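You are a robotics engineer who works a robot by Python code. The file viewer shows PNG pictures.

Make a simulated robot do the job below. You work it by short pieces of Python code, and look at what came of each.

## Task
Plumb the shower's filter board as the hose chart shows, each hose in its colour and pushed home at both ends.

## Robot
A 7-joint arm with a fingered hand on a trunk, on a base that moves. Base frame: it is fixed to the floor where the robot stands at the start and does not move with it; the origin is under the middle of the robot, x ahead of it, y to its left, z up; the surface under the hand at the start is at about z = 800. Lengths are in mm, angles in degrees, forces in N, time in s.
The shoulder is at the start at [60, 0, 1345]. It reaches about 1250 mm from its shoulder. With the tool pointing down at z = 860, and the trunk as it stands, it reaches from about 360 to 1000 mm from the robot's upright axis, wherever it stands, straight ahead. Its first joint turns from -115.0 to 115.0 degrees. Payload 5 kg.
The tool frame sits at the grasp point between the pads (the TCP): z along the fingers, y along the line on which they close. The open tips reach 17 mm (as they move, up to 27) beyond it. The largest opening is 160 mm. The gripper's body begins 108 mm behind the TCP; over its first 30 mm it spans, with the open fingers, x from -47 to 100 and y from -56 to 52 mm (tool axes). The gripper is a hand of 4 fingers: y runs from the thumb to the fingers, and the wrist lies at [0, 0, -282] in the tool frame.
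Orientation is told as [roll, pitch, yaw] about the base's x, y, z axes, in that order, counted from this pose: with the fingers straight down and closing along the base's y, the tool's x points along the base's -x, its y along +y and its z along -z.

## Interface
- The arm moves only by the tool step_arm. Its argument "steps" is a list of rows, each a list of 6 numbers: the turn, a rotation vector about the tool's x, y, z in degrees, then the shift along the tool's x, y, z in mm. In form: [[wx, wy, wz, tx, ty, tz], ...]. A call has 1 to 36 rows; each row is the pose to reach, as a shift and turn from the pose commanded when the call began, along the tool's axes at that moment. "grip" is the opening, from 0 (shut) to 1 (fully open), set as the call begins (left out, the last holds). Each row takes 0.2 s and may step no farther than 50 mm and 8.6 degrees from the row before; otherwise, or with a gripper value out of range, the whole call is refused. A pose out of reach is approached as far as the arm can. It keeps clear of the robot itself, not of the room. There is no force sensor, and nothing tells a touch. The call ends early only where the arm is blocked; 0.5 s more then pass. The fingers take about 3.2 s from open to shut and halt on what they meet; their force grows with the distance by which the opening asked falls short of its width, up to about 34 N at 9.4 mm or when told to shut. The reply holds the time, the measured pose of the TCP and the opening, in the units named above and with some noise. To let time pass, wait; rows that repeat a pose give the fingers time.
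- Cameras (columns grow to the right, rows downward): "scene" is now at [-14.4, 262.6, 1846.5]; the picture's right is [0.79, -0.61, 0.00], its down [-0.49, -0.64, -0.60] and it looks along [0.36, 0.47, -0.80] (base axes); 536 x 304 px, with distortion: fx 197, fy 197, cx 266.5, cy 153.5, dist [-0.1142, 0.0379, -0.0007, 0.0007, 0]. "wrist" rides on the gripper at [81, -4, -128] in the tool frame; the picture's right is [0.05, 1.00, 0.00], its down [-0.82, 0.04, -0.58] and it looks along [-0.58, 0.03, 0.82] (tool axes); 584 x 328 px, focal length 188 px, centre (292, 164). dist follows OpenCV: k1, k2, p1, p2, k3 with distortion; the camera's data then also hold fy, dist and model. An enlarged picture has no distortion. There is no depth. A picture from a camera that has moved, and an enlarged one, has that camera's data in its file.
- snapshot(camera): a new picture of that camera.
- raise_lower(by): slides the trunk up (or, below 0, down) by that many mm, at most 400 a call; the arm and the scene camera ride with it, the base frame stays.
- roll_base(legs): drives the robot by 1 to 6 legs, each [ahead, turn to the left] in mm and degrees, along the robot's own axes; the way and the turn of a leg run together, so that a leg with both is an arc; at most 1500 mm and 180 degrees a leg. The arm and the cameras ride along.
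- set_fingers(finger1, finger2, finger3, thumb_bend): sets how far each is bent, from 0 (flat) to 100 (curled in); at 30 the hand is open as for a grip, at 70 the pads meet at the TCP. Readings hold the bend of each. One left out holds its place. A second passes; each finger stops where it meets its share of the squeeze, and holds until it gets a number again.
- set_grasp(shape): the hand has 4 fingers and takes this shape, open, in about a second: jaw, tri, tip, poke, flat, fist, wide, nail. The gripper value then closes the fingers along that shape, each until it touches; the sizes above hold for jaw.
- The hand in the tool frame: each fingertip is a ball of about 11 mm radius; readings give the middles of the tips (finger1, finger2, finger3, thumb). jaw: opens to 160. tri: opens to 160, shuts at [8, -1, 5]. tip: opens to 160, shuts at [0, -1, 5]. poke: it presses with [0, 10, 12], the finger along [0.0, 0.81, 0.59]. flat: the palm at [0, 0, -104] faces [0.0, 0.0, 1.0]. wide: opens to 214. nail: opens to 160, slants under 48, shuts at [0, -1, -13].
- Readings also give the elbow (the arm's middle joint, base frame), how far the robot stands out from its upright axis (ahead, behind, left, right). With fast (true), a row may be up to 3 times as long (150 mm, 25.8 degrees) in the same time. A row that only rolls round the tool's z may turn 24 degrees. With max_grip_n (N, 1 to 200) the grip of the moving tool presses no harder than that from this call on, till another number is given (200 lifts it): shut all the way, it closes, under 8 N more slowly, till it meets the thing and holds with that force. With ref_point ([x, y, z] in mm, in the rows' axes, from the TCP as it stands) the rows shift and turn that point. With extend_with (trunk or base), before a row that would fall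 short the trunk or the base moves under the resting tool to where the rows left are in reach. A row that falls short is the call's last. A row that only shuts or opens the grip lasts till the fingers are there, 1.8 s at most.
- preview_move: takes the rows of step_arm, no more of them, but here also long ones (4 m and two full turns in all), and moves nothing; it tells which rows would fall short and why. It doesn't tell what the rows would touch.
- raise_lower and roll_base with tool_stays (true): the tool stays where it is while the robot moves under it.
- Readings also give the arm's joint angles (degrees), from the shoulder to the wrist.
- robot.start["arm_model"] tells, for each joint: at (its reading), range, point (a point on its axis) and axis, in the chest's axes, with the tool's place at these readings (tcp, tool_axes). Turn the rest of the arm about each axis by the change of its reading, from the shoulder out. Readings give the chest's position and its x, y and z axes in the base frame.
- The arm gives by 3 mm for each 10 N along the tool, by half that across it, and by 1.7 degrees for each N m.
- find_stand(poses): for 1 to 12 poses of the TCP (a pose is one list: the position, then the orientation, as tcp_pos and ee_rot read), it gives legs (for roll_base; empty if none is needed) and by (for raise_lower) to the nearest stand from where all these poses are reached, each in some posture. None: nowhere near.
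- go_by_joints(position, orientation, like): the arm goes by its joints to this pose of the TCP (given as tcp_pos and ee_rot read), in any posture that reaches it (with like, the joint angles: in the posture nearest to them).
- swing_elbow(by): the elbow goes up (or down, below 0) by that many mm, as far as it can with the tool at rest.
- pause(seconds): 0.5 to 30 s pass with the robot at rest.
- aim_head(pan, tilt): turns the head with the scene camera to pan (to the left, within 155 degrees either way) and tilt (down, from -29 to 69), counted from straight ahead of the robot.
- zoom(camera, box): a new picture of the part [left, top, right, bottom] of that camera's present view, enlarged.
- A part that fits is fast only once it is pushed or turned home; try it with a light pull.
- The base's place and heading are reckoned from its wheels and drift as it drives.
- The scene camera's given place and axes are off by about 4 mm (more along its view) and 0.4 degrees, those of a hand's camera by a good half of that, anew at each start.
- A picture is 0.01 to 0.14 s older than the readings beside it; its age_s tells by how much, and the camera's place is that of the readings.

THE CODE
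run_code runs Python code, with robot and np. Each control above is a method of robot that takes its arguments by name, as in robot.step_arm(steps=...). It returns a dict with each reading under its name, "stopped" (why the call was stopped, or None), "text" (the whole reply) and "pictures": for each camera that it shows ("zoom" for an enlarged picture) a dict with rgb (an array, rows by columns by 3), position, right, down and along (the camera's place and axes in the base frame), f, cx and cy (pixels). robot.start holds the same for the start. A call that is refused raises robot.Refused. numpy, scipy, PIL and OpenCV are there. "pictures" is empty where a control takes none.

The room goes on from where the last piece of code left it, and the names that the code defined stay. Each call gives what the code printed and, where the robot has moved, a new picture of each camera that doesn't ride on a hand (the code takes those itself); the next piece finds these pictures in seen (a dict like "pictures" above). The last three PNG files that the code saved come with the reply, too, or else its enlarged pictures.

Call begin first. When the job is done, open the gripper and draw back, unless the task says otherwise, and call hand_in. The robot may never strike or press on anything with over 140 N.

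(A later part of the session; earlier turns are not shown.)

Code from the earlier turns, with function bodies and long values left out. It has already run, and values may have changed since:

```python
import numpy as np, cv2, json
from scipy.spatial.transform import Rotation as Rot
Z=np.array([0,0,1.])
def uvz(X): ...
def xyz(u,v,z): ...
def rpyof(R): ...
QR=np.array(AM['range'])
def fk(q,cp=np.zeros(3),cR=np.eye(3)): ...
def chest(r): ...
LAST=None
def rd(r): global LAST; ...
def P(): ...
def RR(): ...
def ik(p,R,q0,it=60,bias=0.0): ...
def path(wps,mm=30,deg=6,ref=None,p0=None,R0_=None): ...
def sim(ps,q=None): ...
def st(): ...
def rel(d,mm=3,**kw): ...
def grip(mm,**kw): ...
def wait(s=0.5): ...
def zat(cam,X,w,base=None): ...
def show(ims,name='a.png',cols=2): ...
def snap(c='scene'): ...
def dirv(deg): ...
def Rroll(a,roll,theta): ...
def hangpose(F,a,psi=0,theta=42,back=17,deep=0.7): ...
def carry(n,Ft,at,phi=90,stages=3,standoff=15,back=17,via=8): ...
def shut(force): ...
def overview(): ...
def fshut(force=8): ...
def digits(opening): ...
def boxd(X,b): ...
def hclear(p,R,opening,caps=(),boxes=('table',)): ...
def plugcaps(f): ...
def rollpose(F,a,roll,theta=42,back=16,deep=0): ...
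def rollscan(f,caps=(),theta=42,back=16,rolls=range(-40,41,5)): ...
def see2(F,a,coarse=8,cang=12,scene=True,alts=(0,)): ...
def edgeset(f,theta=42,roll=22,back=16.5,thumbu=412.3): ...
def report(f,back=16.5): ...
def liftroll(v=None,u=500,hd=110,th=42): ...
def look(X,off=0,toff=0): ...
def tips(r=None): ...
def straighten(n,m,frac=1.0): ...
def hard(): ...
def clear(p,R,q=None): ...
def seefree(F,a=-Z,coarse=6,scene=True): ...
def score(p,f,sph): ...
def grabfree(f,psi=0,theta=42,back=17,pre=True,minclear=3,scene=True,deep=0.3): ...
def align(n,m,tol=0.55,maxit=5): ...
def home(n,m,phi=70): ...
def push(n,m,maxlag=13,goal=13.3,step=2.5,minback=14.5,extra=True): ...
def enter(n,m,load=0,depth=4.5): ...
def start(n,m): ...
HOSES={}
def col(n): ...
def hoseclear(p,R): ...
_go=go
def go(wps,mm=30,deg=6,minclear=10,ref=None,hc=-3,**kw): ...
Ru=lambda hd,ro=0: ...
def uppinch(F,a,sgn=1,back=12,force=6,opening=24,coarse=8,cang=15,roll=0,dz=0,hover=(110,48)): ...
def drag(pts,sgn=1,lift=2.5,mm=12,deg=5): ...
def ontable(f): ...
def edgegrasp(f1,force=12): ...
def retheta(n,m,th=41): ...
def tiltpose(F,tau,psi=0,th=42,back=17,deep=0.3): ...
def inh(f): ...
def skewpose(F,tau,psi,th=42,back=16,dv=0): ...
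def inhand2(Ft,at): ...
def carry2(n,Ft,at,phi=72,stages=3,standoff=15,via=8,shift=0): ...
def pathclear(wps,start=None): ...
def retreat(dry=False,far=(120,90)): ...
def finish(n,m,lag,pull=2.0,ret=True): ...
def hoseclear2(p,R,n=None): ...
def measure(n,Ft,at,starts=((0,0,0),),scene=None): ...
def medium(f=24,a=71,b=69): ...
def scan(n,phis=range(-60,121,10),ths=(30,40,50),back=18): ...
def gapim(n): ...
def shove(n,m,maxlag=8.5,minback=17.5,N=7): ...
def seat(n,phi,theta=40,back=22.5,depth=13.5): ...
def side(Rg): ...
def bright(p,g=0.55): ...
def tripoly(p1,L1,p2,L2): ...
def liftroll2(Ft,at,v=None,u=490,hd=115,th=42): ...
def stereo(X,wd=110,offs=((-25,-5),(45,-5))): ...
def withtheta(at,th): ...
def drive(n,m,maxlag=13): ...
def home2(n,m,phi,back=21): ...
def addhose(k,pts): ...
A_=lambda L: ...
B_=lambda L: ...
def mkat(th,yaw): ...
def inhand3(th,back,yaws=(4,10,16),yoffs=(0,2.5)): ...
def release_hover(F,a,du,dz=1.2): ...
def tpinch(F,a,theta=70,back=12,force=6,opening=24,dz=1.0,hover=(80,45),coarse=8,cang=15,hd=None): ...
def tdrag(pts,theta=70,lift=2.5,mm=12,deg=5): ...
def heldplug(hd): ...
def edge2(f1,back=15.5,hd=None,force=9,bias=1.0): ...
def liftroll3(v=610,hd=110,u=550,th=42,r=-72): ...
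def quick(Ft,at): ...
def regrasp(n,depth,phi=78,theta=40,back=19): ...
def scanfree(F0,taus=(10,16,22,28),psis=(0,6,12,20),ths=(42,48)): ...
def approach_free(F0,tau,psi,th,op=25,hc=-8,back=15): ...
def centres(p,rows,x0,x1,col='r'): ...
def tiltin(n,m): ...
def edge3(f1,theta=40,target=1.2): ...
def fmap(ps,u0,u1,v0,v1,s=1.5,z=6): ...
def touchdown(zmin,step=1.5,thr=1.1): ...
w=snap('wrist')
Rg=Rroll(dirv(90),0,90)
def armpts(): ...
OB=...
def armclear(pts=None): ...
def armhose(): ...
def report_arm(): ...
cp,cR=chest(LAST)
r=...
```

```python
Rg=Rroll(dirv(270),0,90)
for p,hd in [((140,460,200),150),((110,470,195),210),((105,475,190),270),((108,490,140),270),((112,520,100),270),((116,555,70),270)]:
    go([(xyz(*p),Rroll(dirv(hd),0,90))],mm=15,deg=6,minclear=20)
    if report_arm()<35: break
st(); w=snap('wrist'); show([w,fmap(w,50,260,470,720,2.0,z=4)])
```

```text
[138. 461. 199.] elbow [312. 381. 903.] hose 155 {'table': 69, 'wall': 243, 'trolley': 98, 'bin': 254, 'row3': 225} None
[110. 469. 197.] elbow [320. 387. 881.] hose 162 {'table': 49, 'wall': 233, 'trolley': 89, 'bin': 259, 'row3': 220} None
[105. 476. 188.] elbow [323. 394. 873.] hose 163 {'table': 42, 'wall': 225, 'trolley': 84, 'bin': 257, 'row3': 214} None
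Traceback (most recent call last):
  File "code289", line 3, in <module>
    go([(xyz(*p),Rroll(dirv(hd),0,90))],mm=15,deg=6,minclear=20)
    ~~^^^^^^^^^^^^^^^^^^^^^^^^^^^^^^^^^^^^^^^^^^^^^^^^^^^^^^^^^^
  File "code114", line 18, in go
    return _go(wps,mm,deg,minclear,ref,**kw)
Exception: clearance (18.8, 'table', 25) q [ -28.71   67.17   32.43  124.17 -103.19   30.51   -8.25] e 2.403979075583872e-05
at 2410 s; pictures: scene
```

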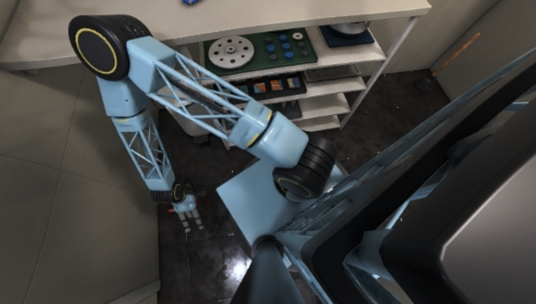

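```python
import inspect
names=[k for k,v in list(globals().items()) if callable(v) and getattr(v,'__module__',None) in ('__main__',None) and hasattr(v,'__code__')]
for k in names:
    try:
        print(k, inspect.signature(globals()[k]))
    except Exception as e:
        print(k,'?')
report_arm()
```

```text
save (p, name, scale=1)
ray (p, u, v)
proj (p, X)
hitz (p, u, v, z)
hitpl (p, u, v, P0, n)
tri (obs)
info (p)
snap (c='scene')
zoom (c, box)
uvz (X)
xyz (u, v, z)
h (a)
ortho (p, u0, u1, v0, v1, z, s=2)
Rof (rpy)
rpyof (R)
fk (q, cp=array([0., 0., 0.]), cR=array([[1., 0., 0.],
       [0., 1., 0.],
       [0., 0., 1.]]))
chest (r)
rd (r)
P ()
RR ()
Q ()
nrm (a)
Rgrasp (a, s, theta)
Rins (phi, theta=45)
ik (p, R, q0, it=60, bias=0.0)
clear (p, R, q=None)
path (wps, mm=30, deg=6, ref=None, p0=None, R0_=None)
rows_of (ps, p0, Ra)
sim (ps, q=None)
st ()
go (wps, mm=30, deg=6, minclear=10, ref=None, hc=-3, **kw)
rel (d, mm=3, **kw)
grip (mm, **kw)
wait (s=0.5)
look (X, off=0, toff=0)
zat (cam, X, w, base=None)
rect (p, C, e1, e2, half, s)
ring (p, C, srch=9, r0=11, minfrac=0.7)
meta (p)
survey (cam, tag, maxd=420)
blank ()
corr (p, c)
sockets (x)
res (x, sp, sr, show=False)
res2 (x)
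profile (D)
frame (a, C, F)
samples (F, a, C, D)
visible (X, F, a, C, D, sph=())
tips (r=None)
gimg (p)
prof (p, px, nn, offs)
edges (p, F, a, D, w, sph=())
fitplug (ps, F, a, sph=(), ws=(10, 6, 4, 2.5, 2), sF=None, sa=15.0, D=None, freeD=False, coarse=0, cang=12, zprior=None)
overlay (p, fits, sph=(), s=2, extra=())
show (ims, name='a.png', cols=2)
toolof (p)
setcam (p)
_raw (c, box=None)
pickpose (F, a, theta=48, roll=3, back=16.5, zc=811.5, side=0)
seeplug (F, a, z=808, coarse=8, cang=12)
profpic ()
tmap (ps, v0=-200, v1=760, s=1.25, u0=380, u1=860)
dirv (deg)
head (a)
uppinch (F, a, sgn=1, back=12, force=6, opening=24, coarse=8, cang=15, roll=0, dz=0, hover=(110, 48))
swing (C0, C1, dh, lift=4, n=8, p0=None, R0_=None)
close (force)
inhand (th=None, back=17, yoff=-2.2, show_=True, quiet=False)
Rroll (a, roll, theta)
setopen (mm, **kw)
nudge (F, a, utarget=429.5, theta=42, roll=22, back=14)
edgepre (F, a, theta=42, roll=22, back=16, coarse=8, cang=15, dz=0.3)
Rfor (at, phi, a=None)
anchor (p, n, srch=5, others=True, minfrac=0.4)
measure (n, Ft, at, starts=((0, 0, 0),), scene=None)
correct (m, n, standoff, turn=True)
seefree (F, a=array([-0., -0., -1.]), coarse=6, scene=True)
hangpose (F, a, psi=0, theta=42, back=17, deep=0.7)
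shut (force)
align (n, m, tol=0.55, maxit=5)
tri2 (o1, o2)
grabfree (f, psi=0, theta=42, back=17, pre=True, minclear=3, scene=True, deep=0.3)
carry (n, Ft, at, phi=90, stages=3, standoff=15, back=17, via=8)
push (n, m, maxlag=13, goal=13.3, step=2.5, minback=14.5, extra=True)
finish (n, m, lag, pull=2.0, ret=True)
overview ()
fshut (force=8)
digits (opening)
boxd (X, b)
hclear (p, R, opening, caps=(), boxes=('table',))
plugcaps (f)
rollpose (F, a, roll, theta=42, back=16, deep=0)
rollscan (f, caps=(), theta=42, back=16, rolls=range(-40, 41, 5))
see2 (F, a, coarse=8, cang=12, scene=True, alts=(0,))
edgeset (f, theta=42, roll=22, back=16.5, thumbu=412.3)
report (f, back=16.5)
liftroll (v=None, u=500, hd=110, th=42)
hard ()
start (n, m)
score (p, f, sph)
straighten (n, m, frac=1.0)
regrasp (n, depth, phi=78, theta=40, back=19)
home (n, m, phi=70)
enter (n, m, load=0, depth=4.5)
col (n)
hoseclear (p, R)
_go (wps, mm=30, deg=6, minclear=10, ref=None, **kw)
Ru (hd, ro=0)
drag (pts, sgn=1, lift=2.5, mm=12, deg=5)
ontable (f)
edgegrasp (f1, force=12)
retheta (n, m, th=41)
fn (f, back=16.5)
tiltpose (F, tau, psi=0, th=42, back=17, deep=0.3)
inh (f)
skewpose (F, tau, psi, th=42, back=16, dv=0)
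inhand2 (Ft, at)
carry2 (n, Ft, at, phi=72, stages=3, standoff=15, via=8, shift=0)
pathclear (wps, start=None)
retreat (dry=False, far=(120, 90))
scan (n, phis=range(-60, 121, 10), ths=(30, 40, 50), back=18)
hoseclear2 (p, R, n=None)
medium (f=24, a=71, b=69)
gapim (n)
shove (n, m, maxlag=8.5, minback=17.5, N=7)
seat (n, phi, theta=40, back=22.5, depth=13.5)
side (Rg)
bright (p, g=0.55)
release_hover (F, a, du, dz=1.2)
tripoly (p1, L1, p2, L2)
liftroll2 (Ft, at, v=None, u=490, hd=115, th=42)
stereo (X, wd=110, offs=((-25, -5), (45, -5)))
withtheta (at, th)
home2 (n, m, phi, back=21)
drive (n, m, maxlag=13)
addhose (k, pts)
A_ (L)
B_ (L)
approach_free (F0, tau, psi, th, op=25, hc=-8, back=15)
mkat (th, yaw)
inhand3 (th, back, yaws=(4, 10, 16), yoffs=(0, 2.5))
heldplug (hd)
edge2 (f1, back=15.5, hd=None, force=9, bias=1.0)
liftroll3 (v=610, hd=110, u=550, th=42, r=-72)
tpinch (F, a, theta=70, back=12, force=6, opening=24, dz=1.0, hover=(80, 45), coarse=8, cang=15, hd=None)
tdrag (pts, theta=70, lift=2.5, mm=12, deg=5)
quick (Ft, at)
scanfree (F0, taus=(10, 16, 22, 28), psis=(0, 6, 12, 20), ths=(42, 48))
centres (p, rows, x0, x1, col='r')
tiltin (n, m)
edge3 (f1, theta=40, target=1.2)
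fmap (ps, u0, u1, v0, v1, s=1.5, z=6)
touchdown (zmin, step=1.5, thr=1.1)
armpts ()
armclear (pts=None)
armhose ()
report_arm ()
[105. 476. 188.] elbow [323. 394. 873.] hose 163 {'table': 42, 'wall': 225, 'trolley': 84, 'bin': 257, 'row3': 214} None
at 2410 s; pictures: none, as the robot has not moved
```

```python
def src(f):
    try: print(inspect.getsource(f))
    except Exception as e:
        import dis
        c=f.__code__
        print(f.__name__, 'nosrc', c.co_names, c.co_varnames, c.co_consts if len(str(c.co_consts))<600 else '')
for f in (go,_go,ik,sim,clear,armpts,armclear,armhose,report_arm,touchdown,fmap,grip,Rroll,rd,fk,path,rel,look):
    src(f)
```

```text
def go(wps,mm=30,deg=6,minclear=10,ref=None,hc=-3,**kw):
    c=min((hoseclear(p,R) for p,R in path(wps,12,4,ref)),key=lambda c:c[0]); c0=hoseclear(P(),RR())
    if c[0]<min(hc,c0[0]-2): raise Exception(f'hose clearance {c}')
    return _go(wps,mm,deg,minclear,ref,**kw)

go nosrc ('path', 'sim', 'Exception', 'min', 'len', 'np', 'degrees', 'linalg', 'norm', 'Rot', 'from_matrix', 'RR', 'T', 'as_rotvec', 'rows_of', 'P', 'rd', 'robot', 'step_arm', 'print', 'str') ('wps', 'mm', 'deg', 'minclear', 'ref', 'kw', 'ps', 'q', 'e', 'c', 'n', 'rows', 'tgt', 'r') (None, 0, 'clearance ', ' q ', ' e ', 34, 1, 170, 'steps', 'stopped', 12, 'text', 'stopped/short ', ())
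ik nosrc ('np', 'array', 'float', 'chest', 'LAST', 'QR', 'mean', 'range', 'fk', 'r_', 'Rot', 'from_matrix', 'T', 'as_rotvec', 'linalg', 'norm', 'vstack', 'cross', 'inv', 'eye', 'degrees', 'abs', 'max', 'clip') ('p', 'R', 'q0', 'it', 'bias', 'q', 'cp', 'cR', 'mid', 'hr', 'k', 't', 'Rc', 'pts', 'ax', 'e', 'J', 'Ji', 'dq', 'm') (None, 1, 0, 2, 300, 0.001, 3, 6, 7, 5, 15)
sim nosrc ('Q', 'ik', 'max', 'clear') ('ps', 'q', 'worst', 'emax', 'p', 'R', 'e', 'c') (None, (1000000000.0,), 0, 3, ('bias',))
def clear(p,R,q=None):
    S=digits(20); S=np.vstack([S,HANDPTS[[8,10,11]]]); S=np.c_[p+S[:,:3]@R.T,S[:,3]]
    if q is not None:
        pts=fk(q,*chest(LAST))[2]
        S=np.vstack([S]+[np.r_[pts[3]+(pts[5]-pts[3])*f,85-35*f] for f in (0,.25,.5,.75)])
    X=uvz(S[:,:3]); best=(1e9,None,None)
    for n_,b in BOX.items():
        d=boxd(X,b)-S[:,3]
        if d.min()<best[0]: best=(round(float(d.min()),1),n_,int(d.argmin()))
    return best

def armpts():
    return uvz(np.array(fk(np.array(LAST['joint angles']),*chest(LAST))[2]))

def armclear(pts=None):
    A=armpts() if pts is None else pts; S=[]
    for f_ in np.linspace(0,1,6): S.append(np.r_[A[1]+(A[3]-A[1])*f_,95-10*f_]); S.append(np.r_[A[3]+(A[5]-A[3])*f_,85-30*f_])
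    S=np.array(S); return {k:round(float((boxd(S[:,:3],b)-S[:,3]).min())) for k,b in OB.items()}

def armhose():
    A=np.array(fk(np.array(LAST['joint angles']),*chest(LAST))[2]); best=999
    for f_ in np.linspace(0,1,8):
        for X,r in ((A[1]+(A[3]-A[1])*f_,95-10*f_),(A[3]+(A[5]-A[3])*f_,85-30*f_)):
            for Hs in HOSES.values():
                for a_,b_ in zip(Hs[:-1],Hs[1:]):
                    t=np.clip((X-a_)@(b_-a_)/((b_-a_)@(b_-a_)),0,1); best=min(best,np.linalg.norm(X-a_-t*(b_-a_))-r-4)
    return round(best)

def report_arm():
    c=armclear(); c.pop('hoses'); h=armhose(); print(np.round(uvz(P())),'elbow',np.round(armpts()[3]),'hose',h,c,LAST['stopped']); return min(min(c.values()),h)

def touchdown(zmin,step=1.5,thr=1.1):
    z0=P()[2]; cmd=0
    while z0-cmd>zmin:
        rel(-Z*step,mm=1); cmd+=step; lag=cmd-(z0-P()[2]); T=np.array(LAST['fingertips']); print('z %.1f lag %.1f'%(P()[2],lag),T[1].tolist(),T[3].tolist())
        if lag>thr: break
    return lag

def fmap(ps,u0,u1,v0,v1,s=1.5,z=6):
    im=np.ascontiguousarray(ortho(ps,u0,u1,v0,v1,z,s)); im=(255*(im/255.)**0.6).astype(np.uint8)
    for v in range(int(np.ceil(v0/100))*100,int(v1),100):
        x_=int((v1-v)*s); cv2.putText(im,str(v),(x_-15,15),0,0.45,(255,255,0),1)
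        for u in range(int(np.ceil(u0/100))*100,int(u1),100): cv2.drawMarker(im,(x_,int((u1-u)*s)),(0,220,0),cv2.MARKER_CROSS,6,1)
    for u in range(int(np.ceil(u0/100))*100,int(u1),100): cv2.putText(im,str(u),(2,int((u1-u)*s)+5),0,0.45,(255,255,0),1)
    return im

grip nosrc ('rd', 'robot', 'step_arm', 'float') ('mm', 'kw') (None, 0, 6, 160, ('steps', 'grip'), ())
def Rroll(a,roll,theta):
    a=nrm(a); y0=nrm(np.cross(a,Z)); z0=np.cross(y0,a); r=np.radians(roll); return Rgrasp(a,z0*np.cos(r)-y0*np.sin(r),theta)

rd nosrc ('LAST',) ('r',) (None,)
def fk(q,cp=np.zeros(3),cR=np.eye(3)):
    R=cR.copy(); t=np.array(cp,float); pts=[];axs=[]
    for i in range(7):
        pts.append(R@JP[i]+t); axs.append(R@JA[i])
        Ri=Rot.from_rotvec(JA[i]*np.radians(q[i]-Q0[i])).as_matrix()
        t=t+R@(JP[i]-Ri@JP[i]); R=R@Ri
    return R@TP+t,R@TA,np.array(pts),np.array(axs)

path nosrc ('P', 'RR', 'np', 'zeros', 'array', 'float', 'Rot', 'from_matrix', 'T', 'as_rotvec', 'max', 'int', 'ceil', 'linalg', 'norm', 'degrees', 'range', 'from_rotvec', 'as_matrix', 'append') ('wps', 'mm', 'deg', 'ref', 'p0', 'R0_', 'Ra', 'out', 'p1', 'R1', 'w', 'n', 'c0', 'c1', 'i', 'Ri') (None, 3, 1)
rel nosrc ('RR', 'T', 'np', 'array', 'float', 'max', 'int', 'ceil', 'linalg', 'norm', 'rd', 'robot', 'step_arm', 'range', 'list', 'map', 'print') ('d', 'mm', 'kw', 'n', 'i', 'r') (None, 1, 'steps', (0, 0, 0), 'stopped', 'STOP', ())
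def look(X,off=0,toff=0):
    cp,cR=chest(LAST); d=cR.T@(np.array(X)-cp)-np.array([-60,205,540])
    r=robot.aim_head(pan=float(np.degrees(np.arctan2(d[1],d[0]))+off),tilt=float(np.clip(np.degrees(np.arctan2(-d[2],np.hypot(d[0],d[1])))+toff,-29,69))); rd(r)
at 2410 s; pictures: none, as the robot has not moved
```

```python
print(OB); print(QR)
w=snap('wrist'); s=snap('scene')
show([fmap(w,50,260,470,720,2.0,z=4), bright(s), bright(w)],cols=2)
Rp=Rroll(dirv(270),0,90)
for like in ([-50,70,2,108,-40,2,0],[-40,65,15,115,-80,15,-20],[-60,70,-15,110,40,-10,-90],[-29,62,30,127,-100,29,-8]):
  for tgt in ((108,490,188),(118,555,60),(118,555,5)):
    out=ik(xyz(*tgt),Rp,np.array(like,float))
    q=out[0]
    A=uvz(np.array(fk(q,*chest(LAST))[2]))
    print(tgt,np.round(q),np.round(out[1],2),np.round(A[3]),armclear(A))
```

```text
{'table': (426, 900, -470, 900, 745, 799), 'hoses': (20, 335, 520, 900, 860, 1260), 'wall': (-2000, 900, 757, 900, 0, 2500), 'trolley': (425, 900, -470, 320, 0, 760), 'bin': (480, 900, 330, 620, 0, 480), 'row3': (0, 410, 699, 900, 845, 1500)}
[[-112.  112.]
 [ -18.  155.]
 [-147.  147.]
 [   2.  147.]
 [-164.  164.]
 [-115.  115.]
 [-172.  172.]]
(108, 490, 188) [-59.  53.   0. 127. -68.   0. -28.] 0.0 [104. 446. 931.] {'table': 244, 'hoses': -11, 'wall': 212, 'trolley': 257, 'bin': 317, 'row3': 165}
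(118, 555, 60) [-57.  69.   3. 110. -69.   3. -30.] 0.0 [132. 501. 801.] {'table': 209, 'hoses': -23, 'wall': 147, 'trolley': 233, 'bin': 292, 'row3': 118}
(118, 555, 5) [-60.  75.  -1. 105. -68.  -1. -28.] 0.0 [106. 516. 748.] {'table': 235, 'hoses': 27, 'wall': 147, 'trolley': 250, 'bin': 300, 'row3': 122}
(108, 490, 188) [-48.  54.  12. 127. -91.  10.  -9.] 0.0 [177. 436. 924.] {'table': 186, 'hoses': -1, 'wall': 212, 'trolley': 209, 'bin': 306, 'row3': 174}
(118, 555, 60) [-48.  70.  12. 110. -88.  12. -16.] 0.0 [197. 488. 793.] {'table': 144, 'hoses': -11, 'wall': 147, 'trolley': 180, 'bin': 266, 'row3': 132}
(118, 555, 5) [-52.  76.   8. 105. -96.   8.  -7.] 0.0 [173. 506. 744.] {'table': 168, 'hoses': 32, 'wall': 147, 'trolley': 203, 'bin': 266, 'row3': 133}
(108, 490, 188) [ -60.   53.   -0.  127.   13.    0. -109.] 0.0 [103. 446. 931.] {'table': 245, 'hoses': -11, 'wall': 212, 'trolley': 258, 'bin': 317, 'row3': 165}
(118, 555, 60) [ -60.   69.   -0.  110.   13.    1. -110.] 0.0 [110. 504. 802.] {'table': 231, 'hoses': -24, 'wall': 147, 'trolley': 247, 'bin': 301, 'row3': 115}
(118, 555, 5) [ -59.   75.    0.  105.   13.   -0. -109.] 0.0 [114. 515. 748.] {'table': 227, 'hoses': 27, 'wall': 147, 'trolley': 245, 'bin': 297, 'row3': 123}
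(108, 490, 188) [-30.  60.  32. 127. -96.  28. -12.] 0.0 [304. 403. 880.] {'table': 62, 'hoses': 32, 'wall': 212, 'trolley': 101, 'bin': 265, 'row3': 203}
(118, 555, 60) [-34.  75.  28. 110. -96.  27. -17.] 0.0 [301. 453. 754.] {'table': 40, 'hoses': 40, 'wall': 147, 'trolley': 92, 'bin': 202, 'row3': 178}
(118, 555, 5) [ -35.   81.   26.  105. -100.   26.  -15.] 0.0 [295. 464. 705.] {'table': 52, 'hoses': 80, 'wall': 147, 'trolley': 100, 'bin': 183, 'row3': 189}
at 2410 s; pictures: scene, a.png
```

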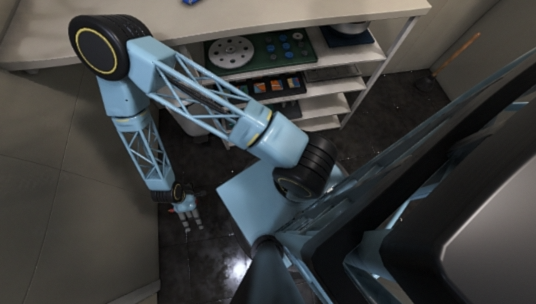

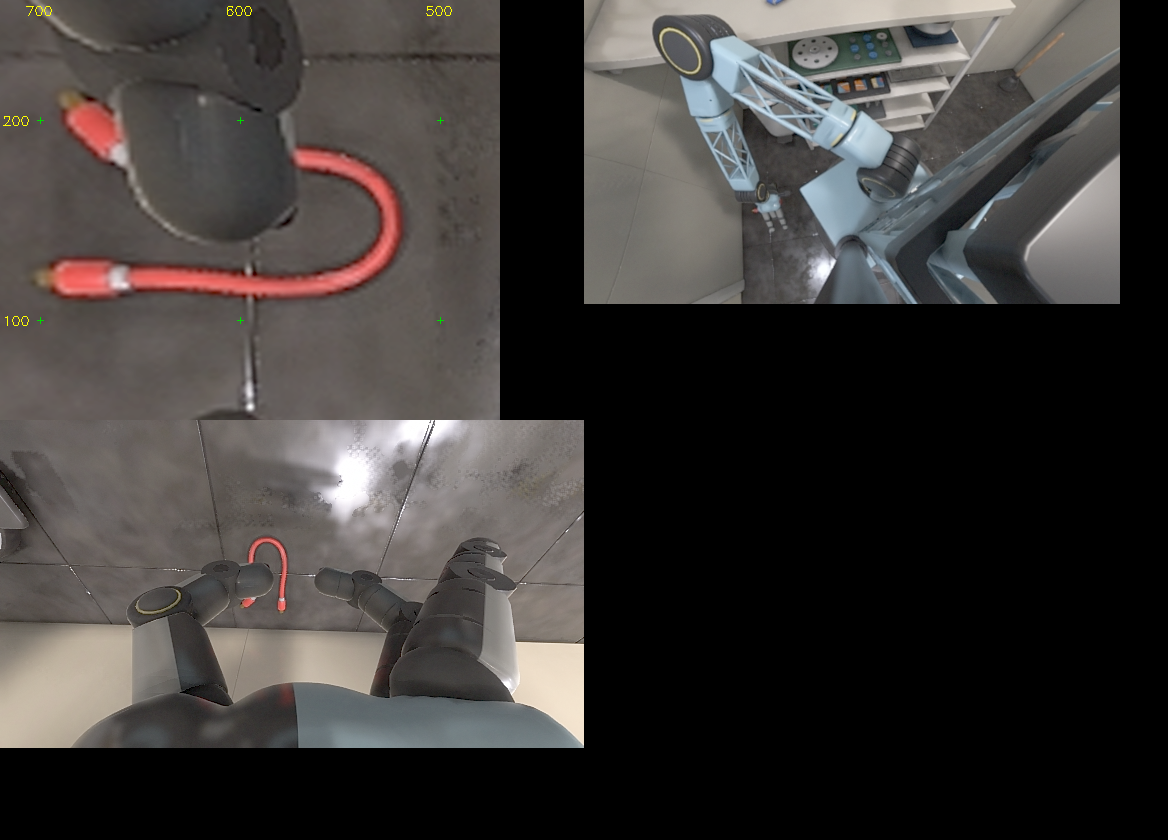

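```python
def hose_arm_q(q):
    A=np.array(fk(q,*chest(LAST))[2]); best=999
    for f_ in np.linspace(0,1,8):
        for X,r in ((A[1]+(A[3]-A[1])*f_,95-10*f_),(A[3]+(A[5]-A[3])*f_,85-30*f_)):
            for Hs in HOSES.values():
                for a_,b_ in zip(Hs[:-1],Hs[1:]):
                    t=np.clip((X-a_)@(b_-a_)/((b_-a_)@(b_-a_)),0,1); best=min(best,np.linalg.norm(X-a_-t*(b_-a_))-r-4)
    return round(best)
q0=np.array(LAST['joint angles'],float); print(q0)
tg=xyz(105,465,188)
for like in ([-85,60,-30,127,-75,-28,-30],[-75,55,-20,127,-80,-20,-30]):
    q1=ik(tg,Rp,np.array(like,float))[0]; print('target',np.round(q1))
    for t in np.linspace(0,1,7):
        q=q0+(q1-q0)*t; p,R,pts,_=fk(q,*chest(LAST)); A=uvz(pts)
        print(np.round(uvz(p)),np.round(A[3]),hose_arm_q(q),armclear(A))
print({k:np.round(uvz(np.array(v))).tolist() for k,v in HOSES.items()})
```

```text
[-27.   61.2  34.7 128.8 -98.3  30.2 -10.5]
target [-84.  57. -26. 130. -78. -22.  -9.]
[107. 476. 190.] [323. 394. 873.] 163 {'table': 42, 'hoses': 41, 'wall': 225, 'trolley': 84, 'bin': 257, 'row3': 214}
[ 93. 440. 163.] [264. 429. 875.] 99 {'table': 94, 'hoses': 6, 'wall': 239, 'trolley': 130, 'bin': 276, 'row3': 185}
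[ 91. 414. 148.] [200. 454. 878.] 45 {'table': 154, 'hoses': -19, 'wall': 218, 'trolley': 182, 'bin': 297, 'row3': 160}
[ 95. 404. 142.] [134. 469. 882.] 16 {'table': 218, 'hoses': -34, 'wall': 203, 'trolley': 235, 'bin': 314, 'row3': 145}
[103. 409. 147.] [ 67. 473. 887.] 32 {'table': 272, 'hoses': -38, 'wall': 199, 'trolley': 273, 'bin': 321, 'row3': 141}
[107. 430. 162.] [  1. 467. 893.] 36 {'table': 284, 'hoses': -28, 'wall': 205, 'trolley': 274, 'bin': 318, 'row3': 147}
[105. 465. 188.] [-64. 450. 901.] 75 {'table': 284, 'hoses': 16, 'wall': 222, 'trolley': 274, 'bin': 320, 'row3': 171}
target [-76.  55. -17. 130. -75. -14. -15.]
[107. 476. 190.] [323. 394. 873.] 163 {'table': 42, 'hoses': 41, 'wall': 225, 'trolley': 84, 'bin': 257, 'row3': 214}
[ 96. 446. 170.] [272. 423. 879.] 107 {'table': 89, 'hoses': 12, 'wall': 235, 'trolley': 125, 'bin': 275, 'row3': 191}
[ 94. 426. 159.] [218. 444. 886.] 57 {'table': 140, 'hoses': -9, 'wall': 228, 'trolley': 169, 'bin': 294, 'row3': 170}
[ 96. 418. 155.] [162. 458. 893.] 21 {'table': 195, 'hoses': -23, 'wall': 214, 'trolley': 214, 'bin': 309, 'row3': 156}
[101. 421. 158.] [106. 463. 901.] 14 {'table': 242, 'hoses': -28, 'wall': 209, 'trolley': 253, 'bin': 319, 'row3': 151}
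[105. 438. 169.] [ 50. 461. 910.] 24 {'table': 279, 'hoses': -26, 'wall': 211, 'trolley': 274, 'bin': 320, 'row3': 153}
[105. 465. 188.] [ -4. 452. 919.] 35 {'table': 284, 'hoses': -12, 'wall': 220, 'trolley': 274, 'bin': 320, 'row3': 163}
{'black': [[33.0, 699.0, 1220.0], [33.0, 667.0, 1220.0], [40.0, 592.0, 1157.0], [40.0, 549.0, 1094.0], [40.0, 532.0, 1034.0], [40.0, 553.0, 976.0], [40.0, 606.0, 915.0], [47.0, 667.0, 880.0], [47.0, 699.0, 880.0]], 'w1': [[64.0, 699.0, 1050.0], [64.0, 667.0, 1050.0], [81.0, 667.0, 1011.0], [111.0, 667.0, 964.0], [148.0, 667.0, 968.0], [179.0, 667.0, 1022.0], [205.0, 667.0, 1050.0], [205.0, 699.0, 1050.0]], 'b1': [[75.0, 699.0, 1220.0], [75.0, 667.0, 1220.0], [77.0, 620.0, 1210.0], [82.0, 575.0, 1180.0], [88.0, 550.0, 1140.0], [94.0, 555.0, 1100.0], [101.0, 600.0, 1062.0], [106.0, 667.0, 1050.0], [106.0, 699.0, 1050.0]], 'w2': [[118.0, 699.0, 1220.0], [118.0, 667.0, 1220.0], [128.0, 606.0, 1230.0], [140.0, 575.0, 1236.0], [156.0, 556.0, 1225.0], [172.0, 575.0, 1208.0], [180.0, 610.0, 1210.0], [188.0, 667.0, 1220.0], [188.0, 699.0, 1220.0]], 'b2': [[146.0, 699.0, 1050.0], [146.0, 667.0, 1050.0], [145.0, 625.0, 1040.0], [143.0, 580.0, 1020.0], [141.0, 548.0, 990.0], [139.0, 545.0, 955.0], [136.0, 580.0, 915.0], [133.0, 625.0, 890.0], [132.0, 667.0, 880.0], [132.0, 699.0, 880.0]], 'w3': [[238.0, 699.0, 1220.0], [238.0, 667.0, 1220.0], [248.0, 610.0, 1225.0], [262.0, 575.0, 1228.0], [280.0, 556.0, 1215.0], [298.0, 575.0, 1202.0], [310.0, 615.0, 1208.0], [318.0, 667.0, 1220.0], [318.0, 699.0, 1220.0]]}
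at 2410 s; pictures: none, as the robot has not moved
```

```python
def jsim(q1,n=6):
    q0=np.array(LAST['joint angles'],float); worst=999
    for t in np.linspace(0,1,n):
        q=q0+(q1-q0)*t; p,R,pts,_=fk(q,*chest(LAST)); A=uvz(pts); c=armclear(A); c.pop('hoses'); h=hose_arm_q(q)
        print(np.round(uvz(p)),np.round(A[3]),h,c); worst=min(worst,h,min(c.values()))
    return worst
tg=xyz(118,535,100)
q1=ik(tg,Rp,np.array([-43,66,18,116,-92,17,-14],float))[0]; print(np.round(q1))
wv=jsim(q1)
print(wv, rpyof(Rp))
if wv>30:
    r=robot.go_by_joints(position=[float(x) for x in tg],orientation=[float(x) for x in rpyof(Rp)],like=[float(x) for x in q1]); rd(r)
    print(r['text'][:300]); report_arm(); print(LAST['joint angles'])
    w=snap('wrist'); show([fmap(w,50,260,470,720,2.0,z=4), bright(w)],cols=2)
```

```text
[-43.  67.  18. 116. -93.  16. -13.]
[107. 476. 190.] [323. 394. 873.] 163 {'table': 42, 'wall': 225, 'trolley': 84, 'bin': 257, 'row3': 214}
[107. 486. 171.] [307. 410. 863.] 145 {'table': 50, 'wall': 213, 'trolley': 93, 'bin': 255, 'row3': 202}
[108. 497. 152.] [290. 425. 854.] 129 {'table': 62, 'wall': 201, 'trolley': 105, 'bin': 254, 'row3': 189}
[111. 509. 133.] [272. 440. 844.] 113 {'table': 76, 'wall': 190, 'trolley': 119, 'bin': 255, 'row3': 174}
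[114. 521. 116.] [253. 453. 834.] 99 {'table': 92, 'wall': 178, 'trolley': 134, 'bin': 256, 'row3': 161}
[118. 535. 100.] [232. 465. 825.] 85 {'table': 110, 'wall': 167, 'trolley': 150, 'bin': 259, 'row3': 150}
42 [  0.     0.   103.34]
Traceback (most recent call last):
  File "code294", line 12, in <module>
    r=robot.go_by_joints(position=[float(x) for x in tg],orientation=[float(x) for x in rpyof(Rp)],like=[float(x) for x in q1]); rd(r)
Refused: it found no way there; nothing moved
at 2410 s; pictures: scene
```

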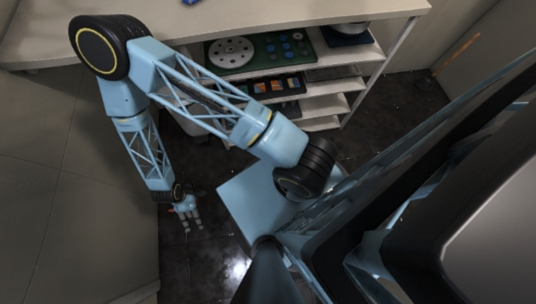

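```python
print(LAST['tcp_pos'],LAST['ee_rot'])
for tgt in ((70,480,170),(55,500,130),(55,525,90),(60,545,60)):
    go([(xyz(*tgt),Rp)],mm=15,minclear=15)
    c=report_arm(); print(np.round(LAST['joint angles']))
    if c<25: break
w=snap('wrist'); show([fmap(w,50,260,470,720,2.0,z=4), bright(w)],cols=2)
```

```text
[ -6.81 487.17 188.54] [  0.11   0.23 103.07]
[ 70. 482. 170.] elbow [335. 408. 825.] hose 183 {'table': 9, 'wall': 221, 'trolley': 57, 'bin': 246, 'row3': 206} None
[ -27.   67.   40.  128. -102.   37.   -6.]
at 2412 s; pictures: scene, a.png
```

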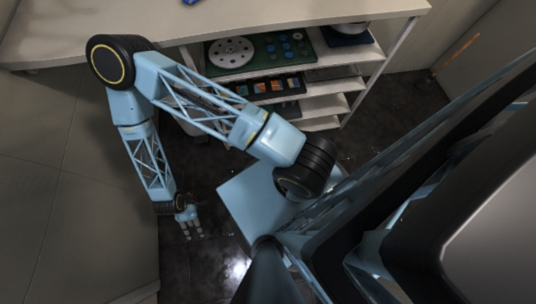

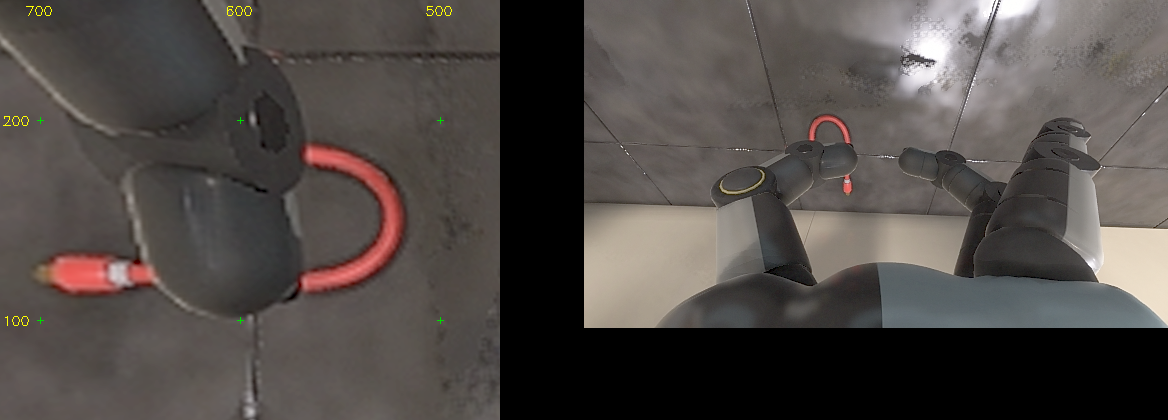

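```python
r=robot.swing_elbow(by=50); rd(r); print(r['text'][:400]); report_arm(); print(np.round(LAST['joint angles']))
```

```text
clock: 2412.0
tcp_pos: [-42.3, 485.1, 170.6]
ee_rot: [0.0, -0.3, 103.6]
opening: 28.6
shape: nail
bend: [2.0, 67.0, 1.0, 52.0]
fingertips: [[30.5, 123.3, -12.7], [-0.5, 26.4, -12.1], [-30.1, 123.8, -13.3], [-0.3, -27.6, -13.8]]
joint angles: [-26.5, 67.3, 39.9, 127.7, -102.6, 37.2, -6.3]
elbow: [231.2, 473.4, 824.0]
out of reach, approached as far as the arm can: row 1
trunk travel left (down, up)
[ 71. 482. 171.] elbow [336. 408. 826.] hose 184 {'table': 9, 'wall': 222, 'trolley': 56, 'bin': 245, 'row3': 207} None
[ -26.   67.   40.  128. -103.   37.   -6.]
at 2412 s; pictures: scene
```

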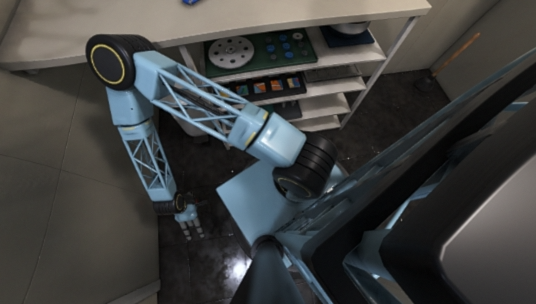

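```python
print(r['text'])
def rowto(p,R):
    Ra=RR(); return [float(x) for x in np.r_[np.degrees(Rot.from_matrix(Ra.T@R).as_rotvec()),Ra.T@(p-P())]]
for tgt in ((118,555,10),(60,600,100),(70,482,300)):
    pr=robot.preview_move(steps=[rowto(xyz(*tgt),Rp)]); print(tgt,pr['text'][:500])
fs=robot.find_stand(poses=[[float(x) for x in np.r_[xyz(118,555,5),rpyof(Rp)]]]); print(fs['text'][:500])
```

```text
clock: 2412.0
tcp_pos: [-42.3, 485.1, 170.6]
ee_rot: [0.0, -0.3, 103.6]
opening: 28.6
shape: nail
bend: [2.0, 67.0, 1.0, 52.0]
fingertips: [[30.5, 123.3, -12.7], [-0.5, 26.4, -12.1], [-30.1, 123.8, -13.3], [-0.3, -27.6, -13.8]]
joint angles: [-26.5, 67.3, 39.9, 127.7, -102.6, 37.2, -6.3]
elbow: [231.2, 473.4, 824.0]
out of reach, approached as far as the arm can: row 1
trunk travel left (down, up): [-17.0, 973.0]
robot x, y, heading: [-1.3, 0.7, 37.2]
stands out: [569.0, 310.0, 505.0, 350.0]
chest position: [1.1, 1.1, 663.8]
chest axes: [[0.7952, 0.6063, -0.0001], [-0.6063, 0.7952, -0.0003], [-0.0001, 0.0003, 1.0]]
head pan, tilt: [-35.1, 68.0]
(118, 555, 10) every row is in reach
fingertips at the last pose, as now bent (base frame): [[-126.0, 507.0, 23.0], [-39.0, 559.0, 22.0], [-141.0, 565.0, 24.0], [14.0, 571.0, 24.0]]
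(60, 600, 100) every row is in reach
fingertips at the last pose, as now bent (base frame): [[-193.0, 538.0, 113.0], [-106.0, 589.0, 112.0], [-208.0, 596.0, 114.0], [-53.0, 602.0, 114.0]]
(70, 482, 300) every row is in reach
fingertips at the last pose, as now bent (base frame): [[-156.0, 425.0, 313.0], [-69.0, 477.0, 312.0], [-171.0, 484.0, 314.0], [-16.0, 489.0, 314.0]]
legs: [[75.0, 0.0]]
by: 0.0
at 2412 s; pictures: scene
```

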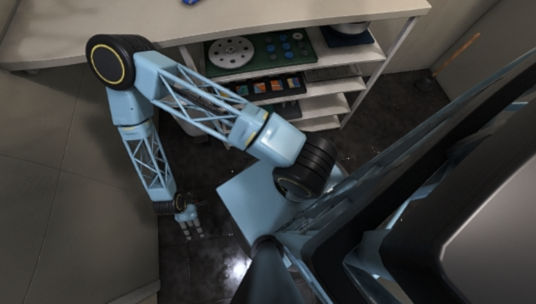

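```python
r=robot.roll_base(legs=[[0,12]]); rd(r); print(LAST['robot x, y, heading']); report_arm(); print(np.round(LAST['joint angles']))
for tgt in ((10,495,155),(50,510,135)):
    go([(xyz(*tgt),Rp)],mm=15,minclear=15)
    c=report_arm(); print(np.round(LAST['joint angles']))
    if c<45: break
```

```text
[1.3, -2.6, 49.0]
[-30. 486. 172.] elbow [245. 468. 827.] hose 90 {'table': 98, 'wall': 204, 'trolley': 143, 'bin': 318, 'row3': 147} None
[ -26.   67.   40.  128. -103.   37.   -6.]
[  8. 495. 156.] elbow [277. 457. 814.] hose 123 {'table': 65, 'wall': 207, 'trolley': 115, 'bin': 286, 'row3': 159} None
[ -23.   69.   38.  126. -103.   36.    1.]
[ 52. 511. 132.] elbow [299. 448. 802.] hose 149 {'table': 42, 'wall': 191, 'trolley': 95, 'bin': 253, 'row3': 169} None
[ -20.   70.   36.  123. -103.   34.   -5.]
at 2416 s; pictures: scene
```

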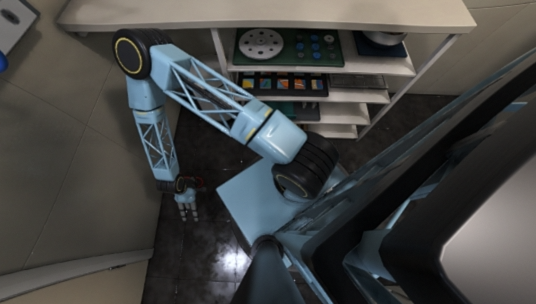

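```python
r=robot.swing_elbow(by=40); rd(r); print([l for l in r['text'].split('\n') if 'reach' in l or 'travel' in l]); report_arm(); print(np.round(LAST['joint angles']))
```

```text
['trunk travel left (down, up): [-18.0, 972.0]']
[ 52. 511. 133.] elbow [261. 461. 825.] hose 105 {'table': 82, 'wall': 191, 'trolley': 129, 'bin': 280, 'row3': 154} None
[ -25.   67.   30.  123. -103.   28.   -2.]
at 2416 s; pictures: scene
```

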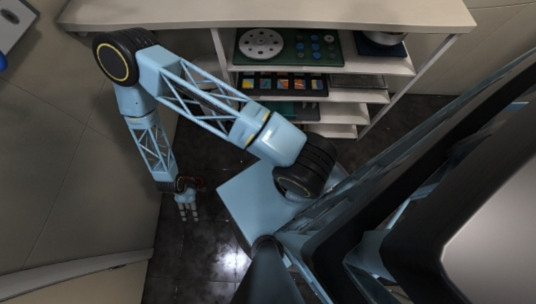

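```python
for tgt in ((80,530,105),(105,545,80),(118,555,60)):
    go([(xyz(*tgt),Rp)],mm=15,minclear=15)
    c=report_arm()
    if armpts()[3][0]>265:
        r=robot.swing_elbow(by=25); rd(r); c=report_arm()
    print(np.round(LAST['joint angles']))
    if c<35: break
w=snap('wrist'); show([fmap(w,50,260,470,720,2.0,z=4), bright(w)],cols=2)
```

```text
[ 81. 529. 105.] elbow [271. 462. 805.] hose 121 {'table': 70, 'wall': 171, 'trolley': 120, 'bin': 253, 'row3': 155} None
[ 80. 529. 105.] elbow [271. 463. 805.] hose 121 {'table': 70, 'wall': 172, 'trolley': 120, 'bin': 253, 'row3': 155} None
[ -24.   69.   28.  118. -100.   26.   -7.]
[105. 546.  80.] elbow [280. 465. 783.] hose 138 {'table': 61, 'wall': 156, 'trolley': 113, 'bin': 228, 'row3': 157} None
[105. 546.  80.] elbow [280. 465. 783.] hose 138 {'table': 61, 'wall': 157, 'trolley': 113, 'bin': 228, 'row3': 157} None
[ -24.   72.   26.  114. -100.   25.  -12.]
[118. 554.  62.] elbow [285. 466. 765.] hose 151 {'table': 56, 'wall': 146, 'trolley': 110, 'bin': 214, 'row3': 161} None
[118. 554.  62.] elbow [285. 466. 766.] hose 151 {'table': 56, 'wall': 146, 'trolley': 110, 'bin': 214, 'row3': 161} None
[-23.  74.  25. 111. -97.  24. -15.]
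at 2421 s; pictures: scene, a.png
```

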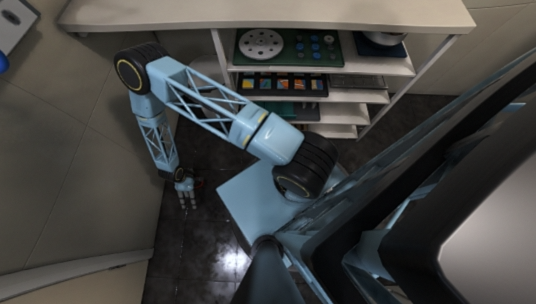

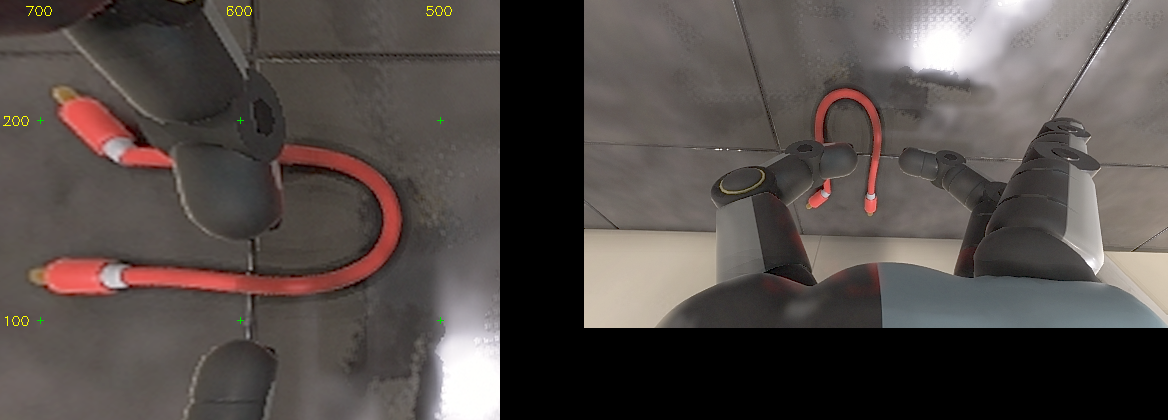

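```python
grip(20,max_grip_n=5)
go([(xyz(118,568,26),Rp)],mm=10,minclear=15); report_arm(); print(LAST['fingertips'])
w=snap('wrist'); im=fmap(w,80,210,520,640,4.0,z=4)
cv2.drawMarker(im,(int((640-uvz(P())[1])*4),int((210-uvz(P())[0])*4)),(0,255,255),cv2.MARKER_CROSS,14,1)
show([im, bright(w)],cols=2); print(uvz(P()), uvz(P()+RR()@np.array([0,-1,0.])))
```

```text
[118. 566.  25.] elbow [277. 477. 733.] hose 164 {'table': 65, 'wall': 135, 'trolley': 118, 'bin': 207, 'row3': 164} None
[[30.2, 125.4, -15.1], [0.3, 20.1, -11.4], [-30.0, 121.9, -11.7], [0.6, -22.1, -14.4]]
[118.44 566.47  25.57] [119.44 566.47  25.58]
at 2424 s; pictures: scene, a.png
```

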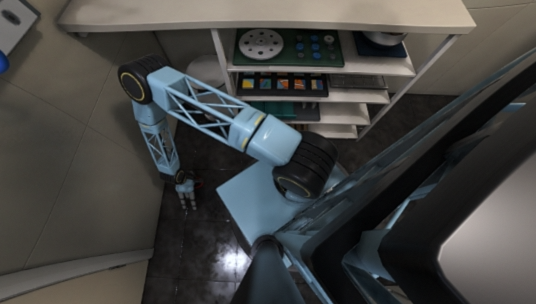

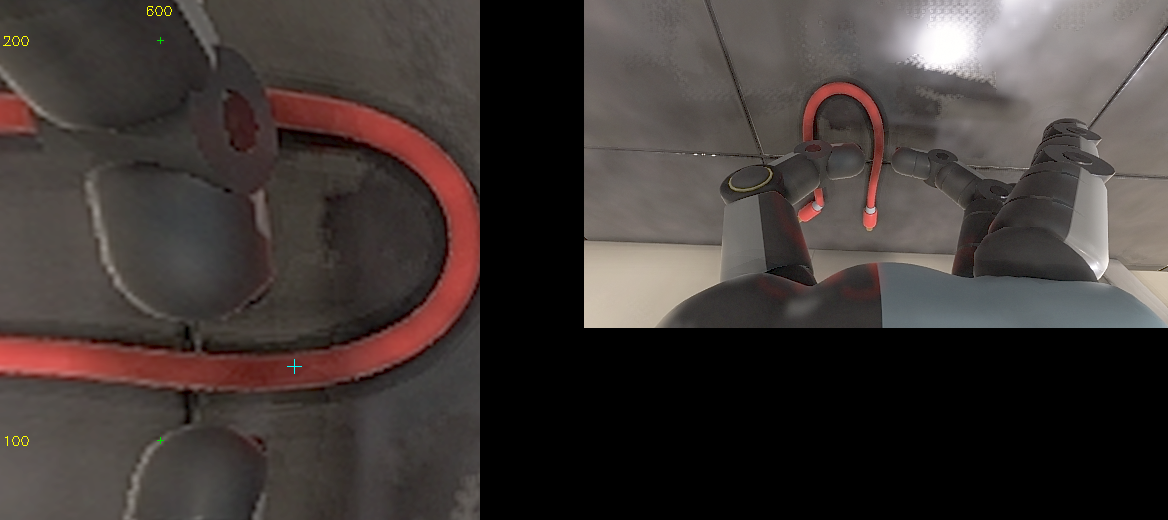

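```python
go([(xyz(116.6,572,9),Rp)],mm=5,minclear=-5); report_arm()
lag=touchdown(-4)
print('z',P()[2])
```

```text
[116. 574.   7.] elbow [279. 478. 713.] hose 179 {'table': 65, 'wall': 128, 'trolley': 117, 'bin': 198, 'row3': 172} None
z 6.4 lag 0.5 [0.3, 20.1, -11.4] [0.6, -22.1, -14.4]
z 4.8 lag 0.4 [0.3, 20.1, -11.4] [0.6, -22.1, -14.4]
z 2.8 lag -0.1 [0.3, 20.1, -11.4] [0.6, -22.1, -14.4]
z 1.8 lag 0.4 [0.3, 20.1, -11.4] [0.6, -22.1, -14.4]
z -0.0 lag 0.1 [0.3, 20.1, -11.4] [0.6, -22.1, -14.4]
z -1.5 lag 0.1 [0.3, 20.1, -11.4] [0.6, -22.1, -14.4]
z -2.2 lag 0.9 [0.3, 20.1, -11.4] [0.6, -22.1, -14.4]
z -2.4 lag 2.2 [0.3, 20.1, -11.4] [0.6, -22.1, -14.4]
z -2.4
at 2431 s; pictures: scene
```

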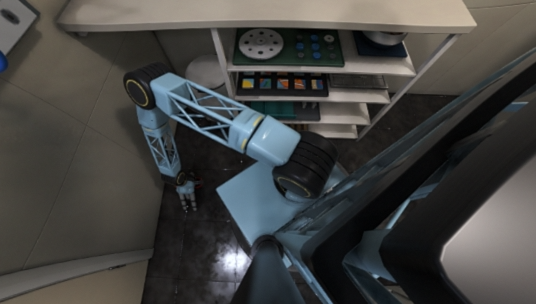

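```python
rel(Z*1.6,mm=1)
grip(0,max_grip_n=5); wait(1.0)
T=np.array(LAST['fingertips']); print(T[1],T[3],np.linalg.norm(T[1]-T[3]),LAST['opening'])
rel(Z*40,mm=8)
T=np.array(LAST['fingertips']); print(T[1],T[3],np.linalg.norm(T[1]-T[3])); report_arm()
w=snap('wrist'); show([bright(w)],cols=1)
```

```text
[ -0.7  10.6 -11.9] [  0.7 -16.2 -13.6] 26.89033283542619 3.3
[ -0.7  10.6 -11.9] [  0.7 -16.2 -13.6] 26.89033283542619
[116. 573.  38.] elbow [279. 474. 742.] hose 159 {'table': 62, 'wall': 130, 'trolley': 116, 'bin': 209, 'row3': 162} None
at 2437 s; pictures: scene, a.png
```

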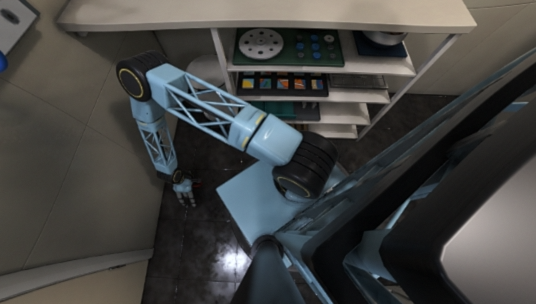

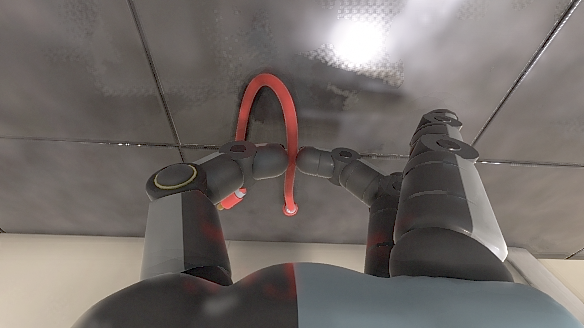

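```python
def gap():
    T=np.array(LAST['fingertips']); return round(float(np.linalg.norm(T[1]-T[3])),1)
for tgt in ((112,555,70),(100,530,110),(90,505,160),(90,470,220),(100,445,290),(120,425,380)):
    go([(xyz(*tgt),Rp)],mm=12,minclear=15)
    c=report_arm(); print(gap(),np.round(LAST['joint angles']))
    if c<35 or gap()<24: break
w=snap('wrist'); show([bright(w)],cols=1)
```

```text
[112. 557.  70.] elbow [282. 464. 772.] hose 146 {'table': 59, 'wall': 144, 'trolley': 111, 'bin': 220, 'row3': 161} None
26.9 [-24.  73.  26. 112. -96.  25. -16.]
[102. 529. 110.] elbow [280. 453. 812.] hose 128 {'table': 62, 'wall': 172, 'trolley': 112, 'bin': 244, 'row3': 163} None
26.9 [-23.  68.  27. 119. -99.  25. -11.]
[ 89. 503. 159.] elbow [277. 436. 858.] hose 112 {'table': 76, 'wall': 199, 'trolley': 119, 'bin': 275, 'row3': 178} None
26.9 [-22.  63.  29. 125. -99.  26.  -7.]
[ 89. 472. 221.] elbow [272. 400. 923.] hose 111 {'table': 112, 'wall': 233, 'trolley': 139, 'bin': 304, 'row3': 206} None
26.9 [-20.  54.  31. 133. -98.  25.  -7.]
[ 99. 445. 290.] elbow [263. 344. 993.] hose 126 {'table': 145, 'wall': 257, 'trolley': 170, 'bin': 329, 'row3': 242} None
26.9 [-16.  44.  34. 138. -84.  24. -19.]
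[121. 425. 381.] elbow [ 274.  244. 1060.] hose 165 {'table': 163, 'wall': 276, 'trolley': 182, 'bin': 347, 'row3': 265} None
26.9 [ -1.  34.  48. 142. -63.  28. -40.]
at 2449 s; pictures: scene, a.png
```

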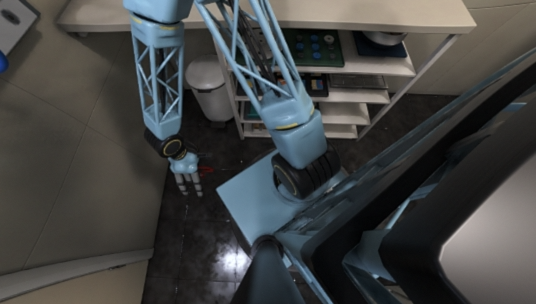

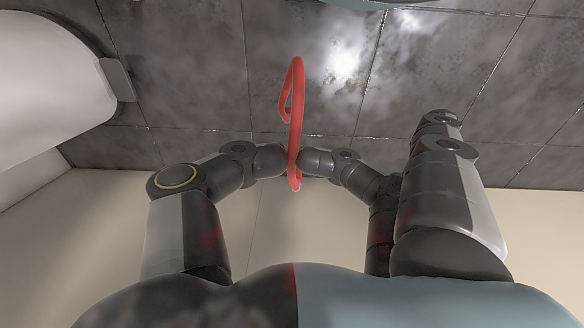

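```python
go([(xyz(140,425,430),Rp)],mm=12,minclear=15); report_arm()
for by in (250,250):
    r=robot.raise_lower(by=by); rd(r); c=report_arm(); print(gap(),LAST['chest position'])
    if gap()<24 or c<30: break
w=snap('wrist'); show([bright(w)],cols=1)
```

```text
[138. 426. 429.] elbow [ 275.  188. 1085.] hose 168 {'table': 174, 'wall': 276, 'trolley': 186, 'bin': 358, 'row3': 249} None
[138. 426. 679.] elbow [ 276.  187. 1333.] hose 60 {'table': 276, 'wall': 276, 'trolley': 310, 'bin': 536, 'row3': 218} None
26.9 [0.6, 0.2, 912.6]
[136. 426. 929.] elbow [ 274.  186. 1583.] hose 73 {'table': 429, 'wall': 276, 'trolley': 456, 'bin': 754, 'row3': 218} None
26.9 [-0.5, 0.2, 1162.2]
at 2460 s; pictures: scene, a.png
```

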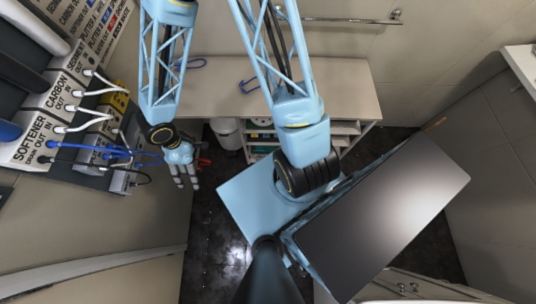

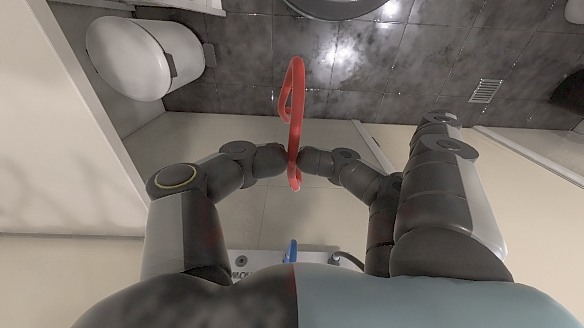

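```python
r=robot.roll_base(legs=[[0,37.2-LAST['robot x, y, heading'][2]]]); rd(r); print(LAST['robot x, y, heading']); report_arm()
go([(xyz(280,400,1000),RR()),(xyz(330,410,1085),Rp)],mm=20); report_arm()
go([(xyz(560,480,1085),Rp)],mm=20); report_arm(); print(gap(),np.round(LAST['joint angles']))
look(xyz(560,480,950))
s=snap('scene'); w=snap('wrist'); z=zat('scene',xyz(560,480,960),70)
show([bright(z),bright(w)],cols=2)
```

```text
[1.7, 0.2, 37.6]
[220. 388. 931.] elbow [ 306.  125. 1584.] hose 119 {'table': 407, 'wall': 314, 'trolley': 446, 'bin': 722, 'row3': 256} None
[ 331.  410. 1085.] elbow [ 305.   10. 1596.] hose 157 {'table': 425, 'wall': 291, 'trolley': 452, 'bin': 765, 'row3': 233} None
[ 561.  479. 1085.] elbow [ 422.   59. 1501.] hose 265 {'table': 424, 'wall': 222, 'trolley': 452, 'bin': 765, 'row3': 210} None
26.9 [  25.   45.   66.   95.  -44.   69. -104.]
at 2474 s; pictures: scene, a.png
```

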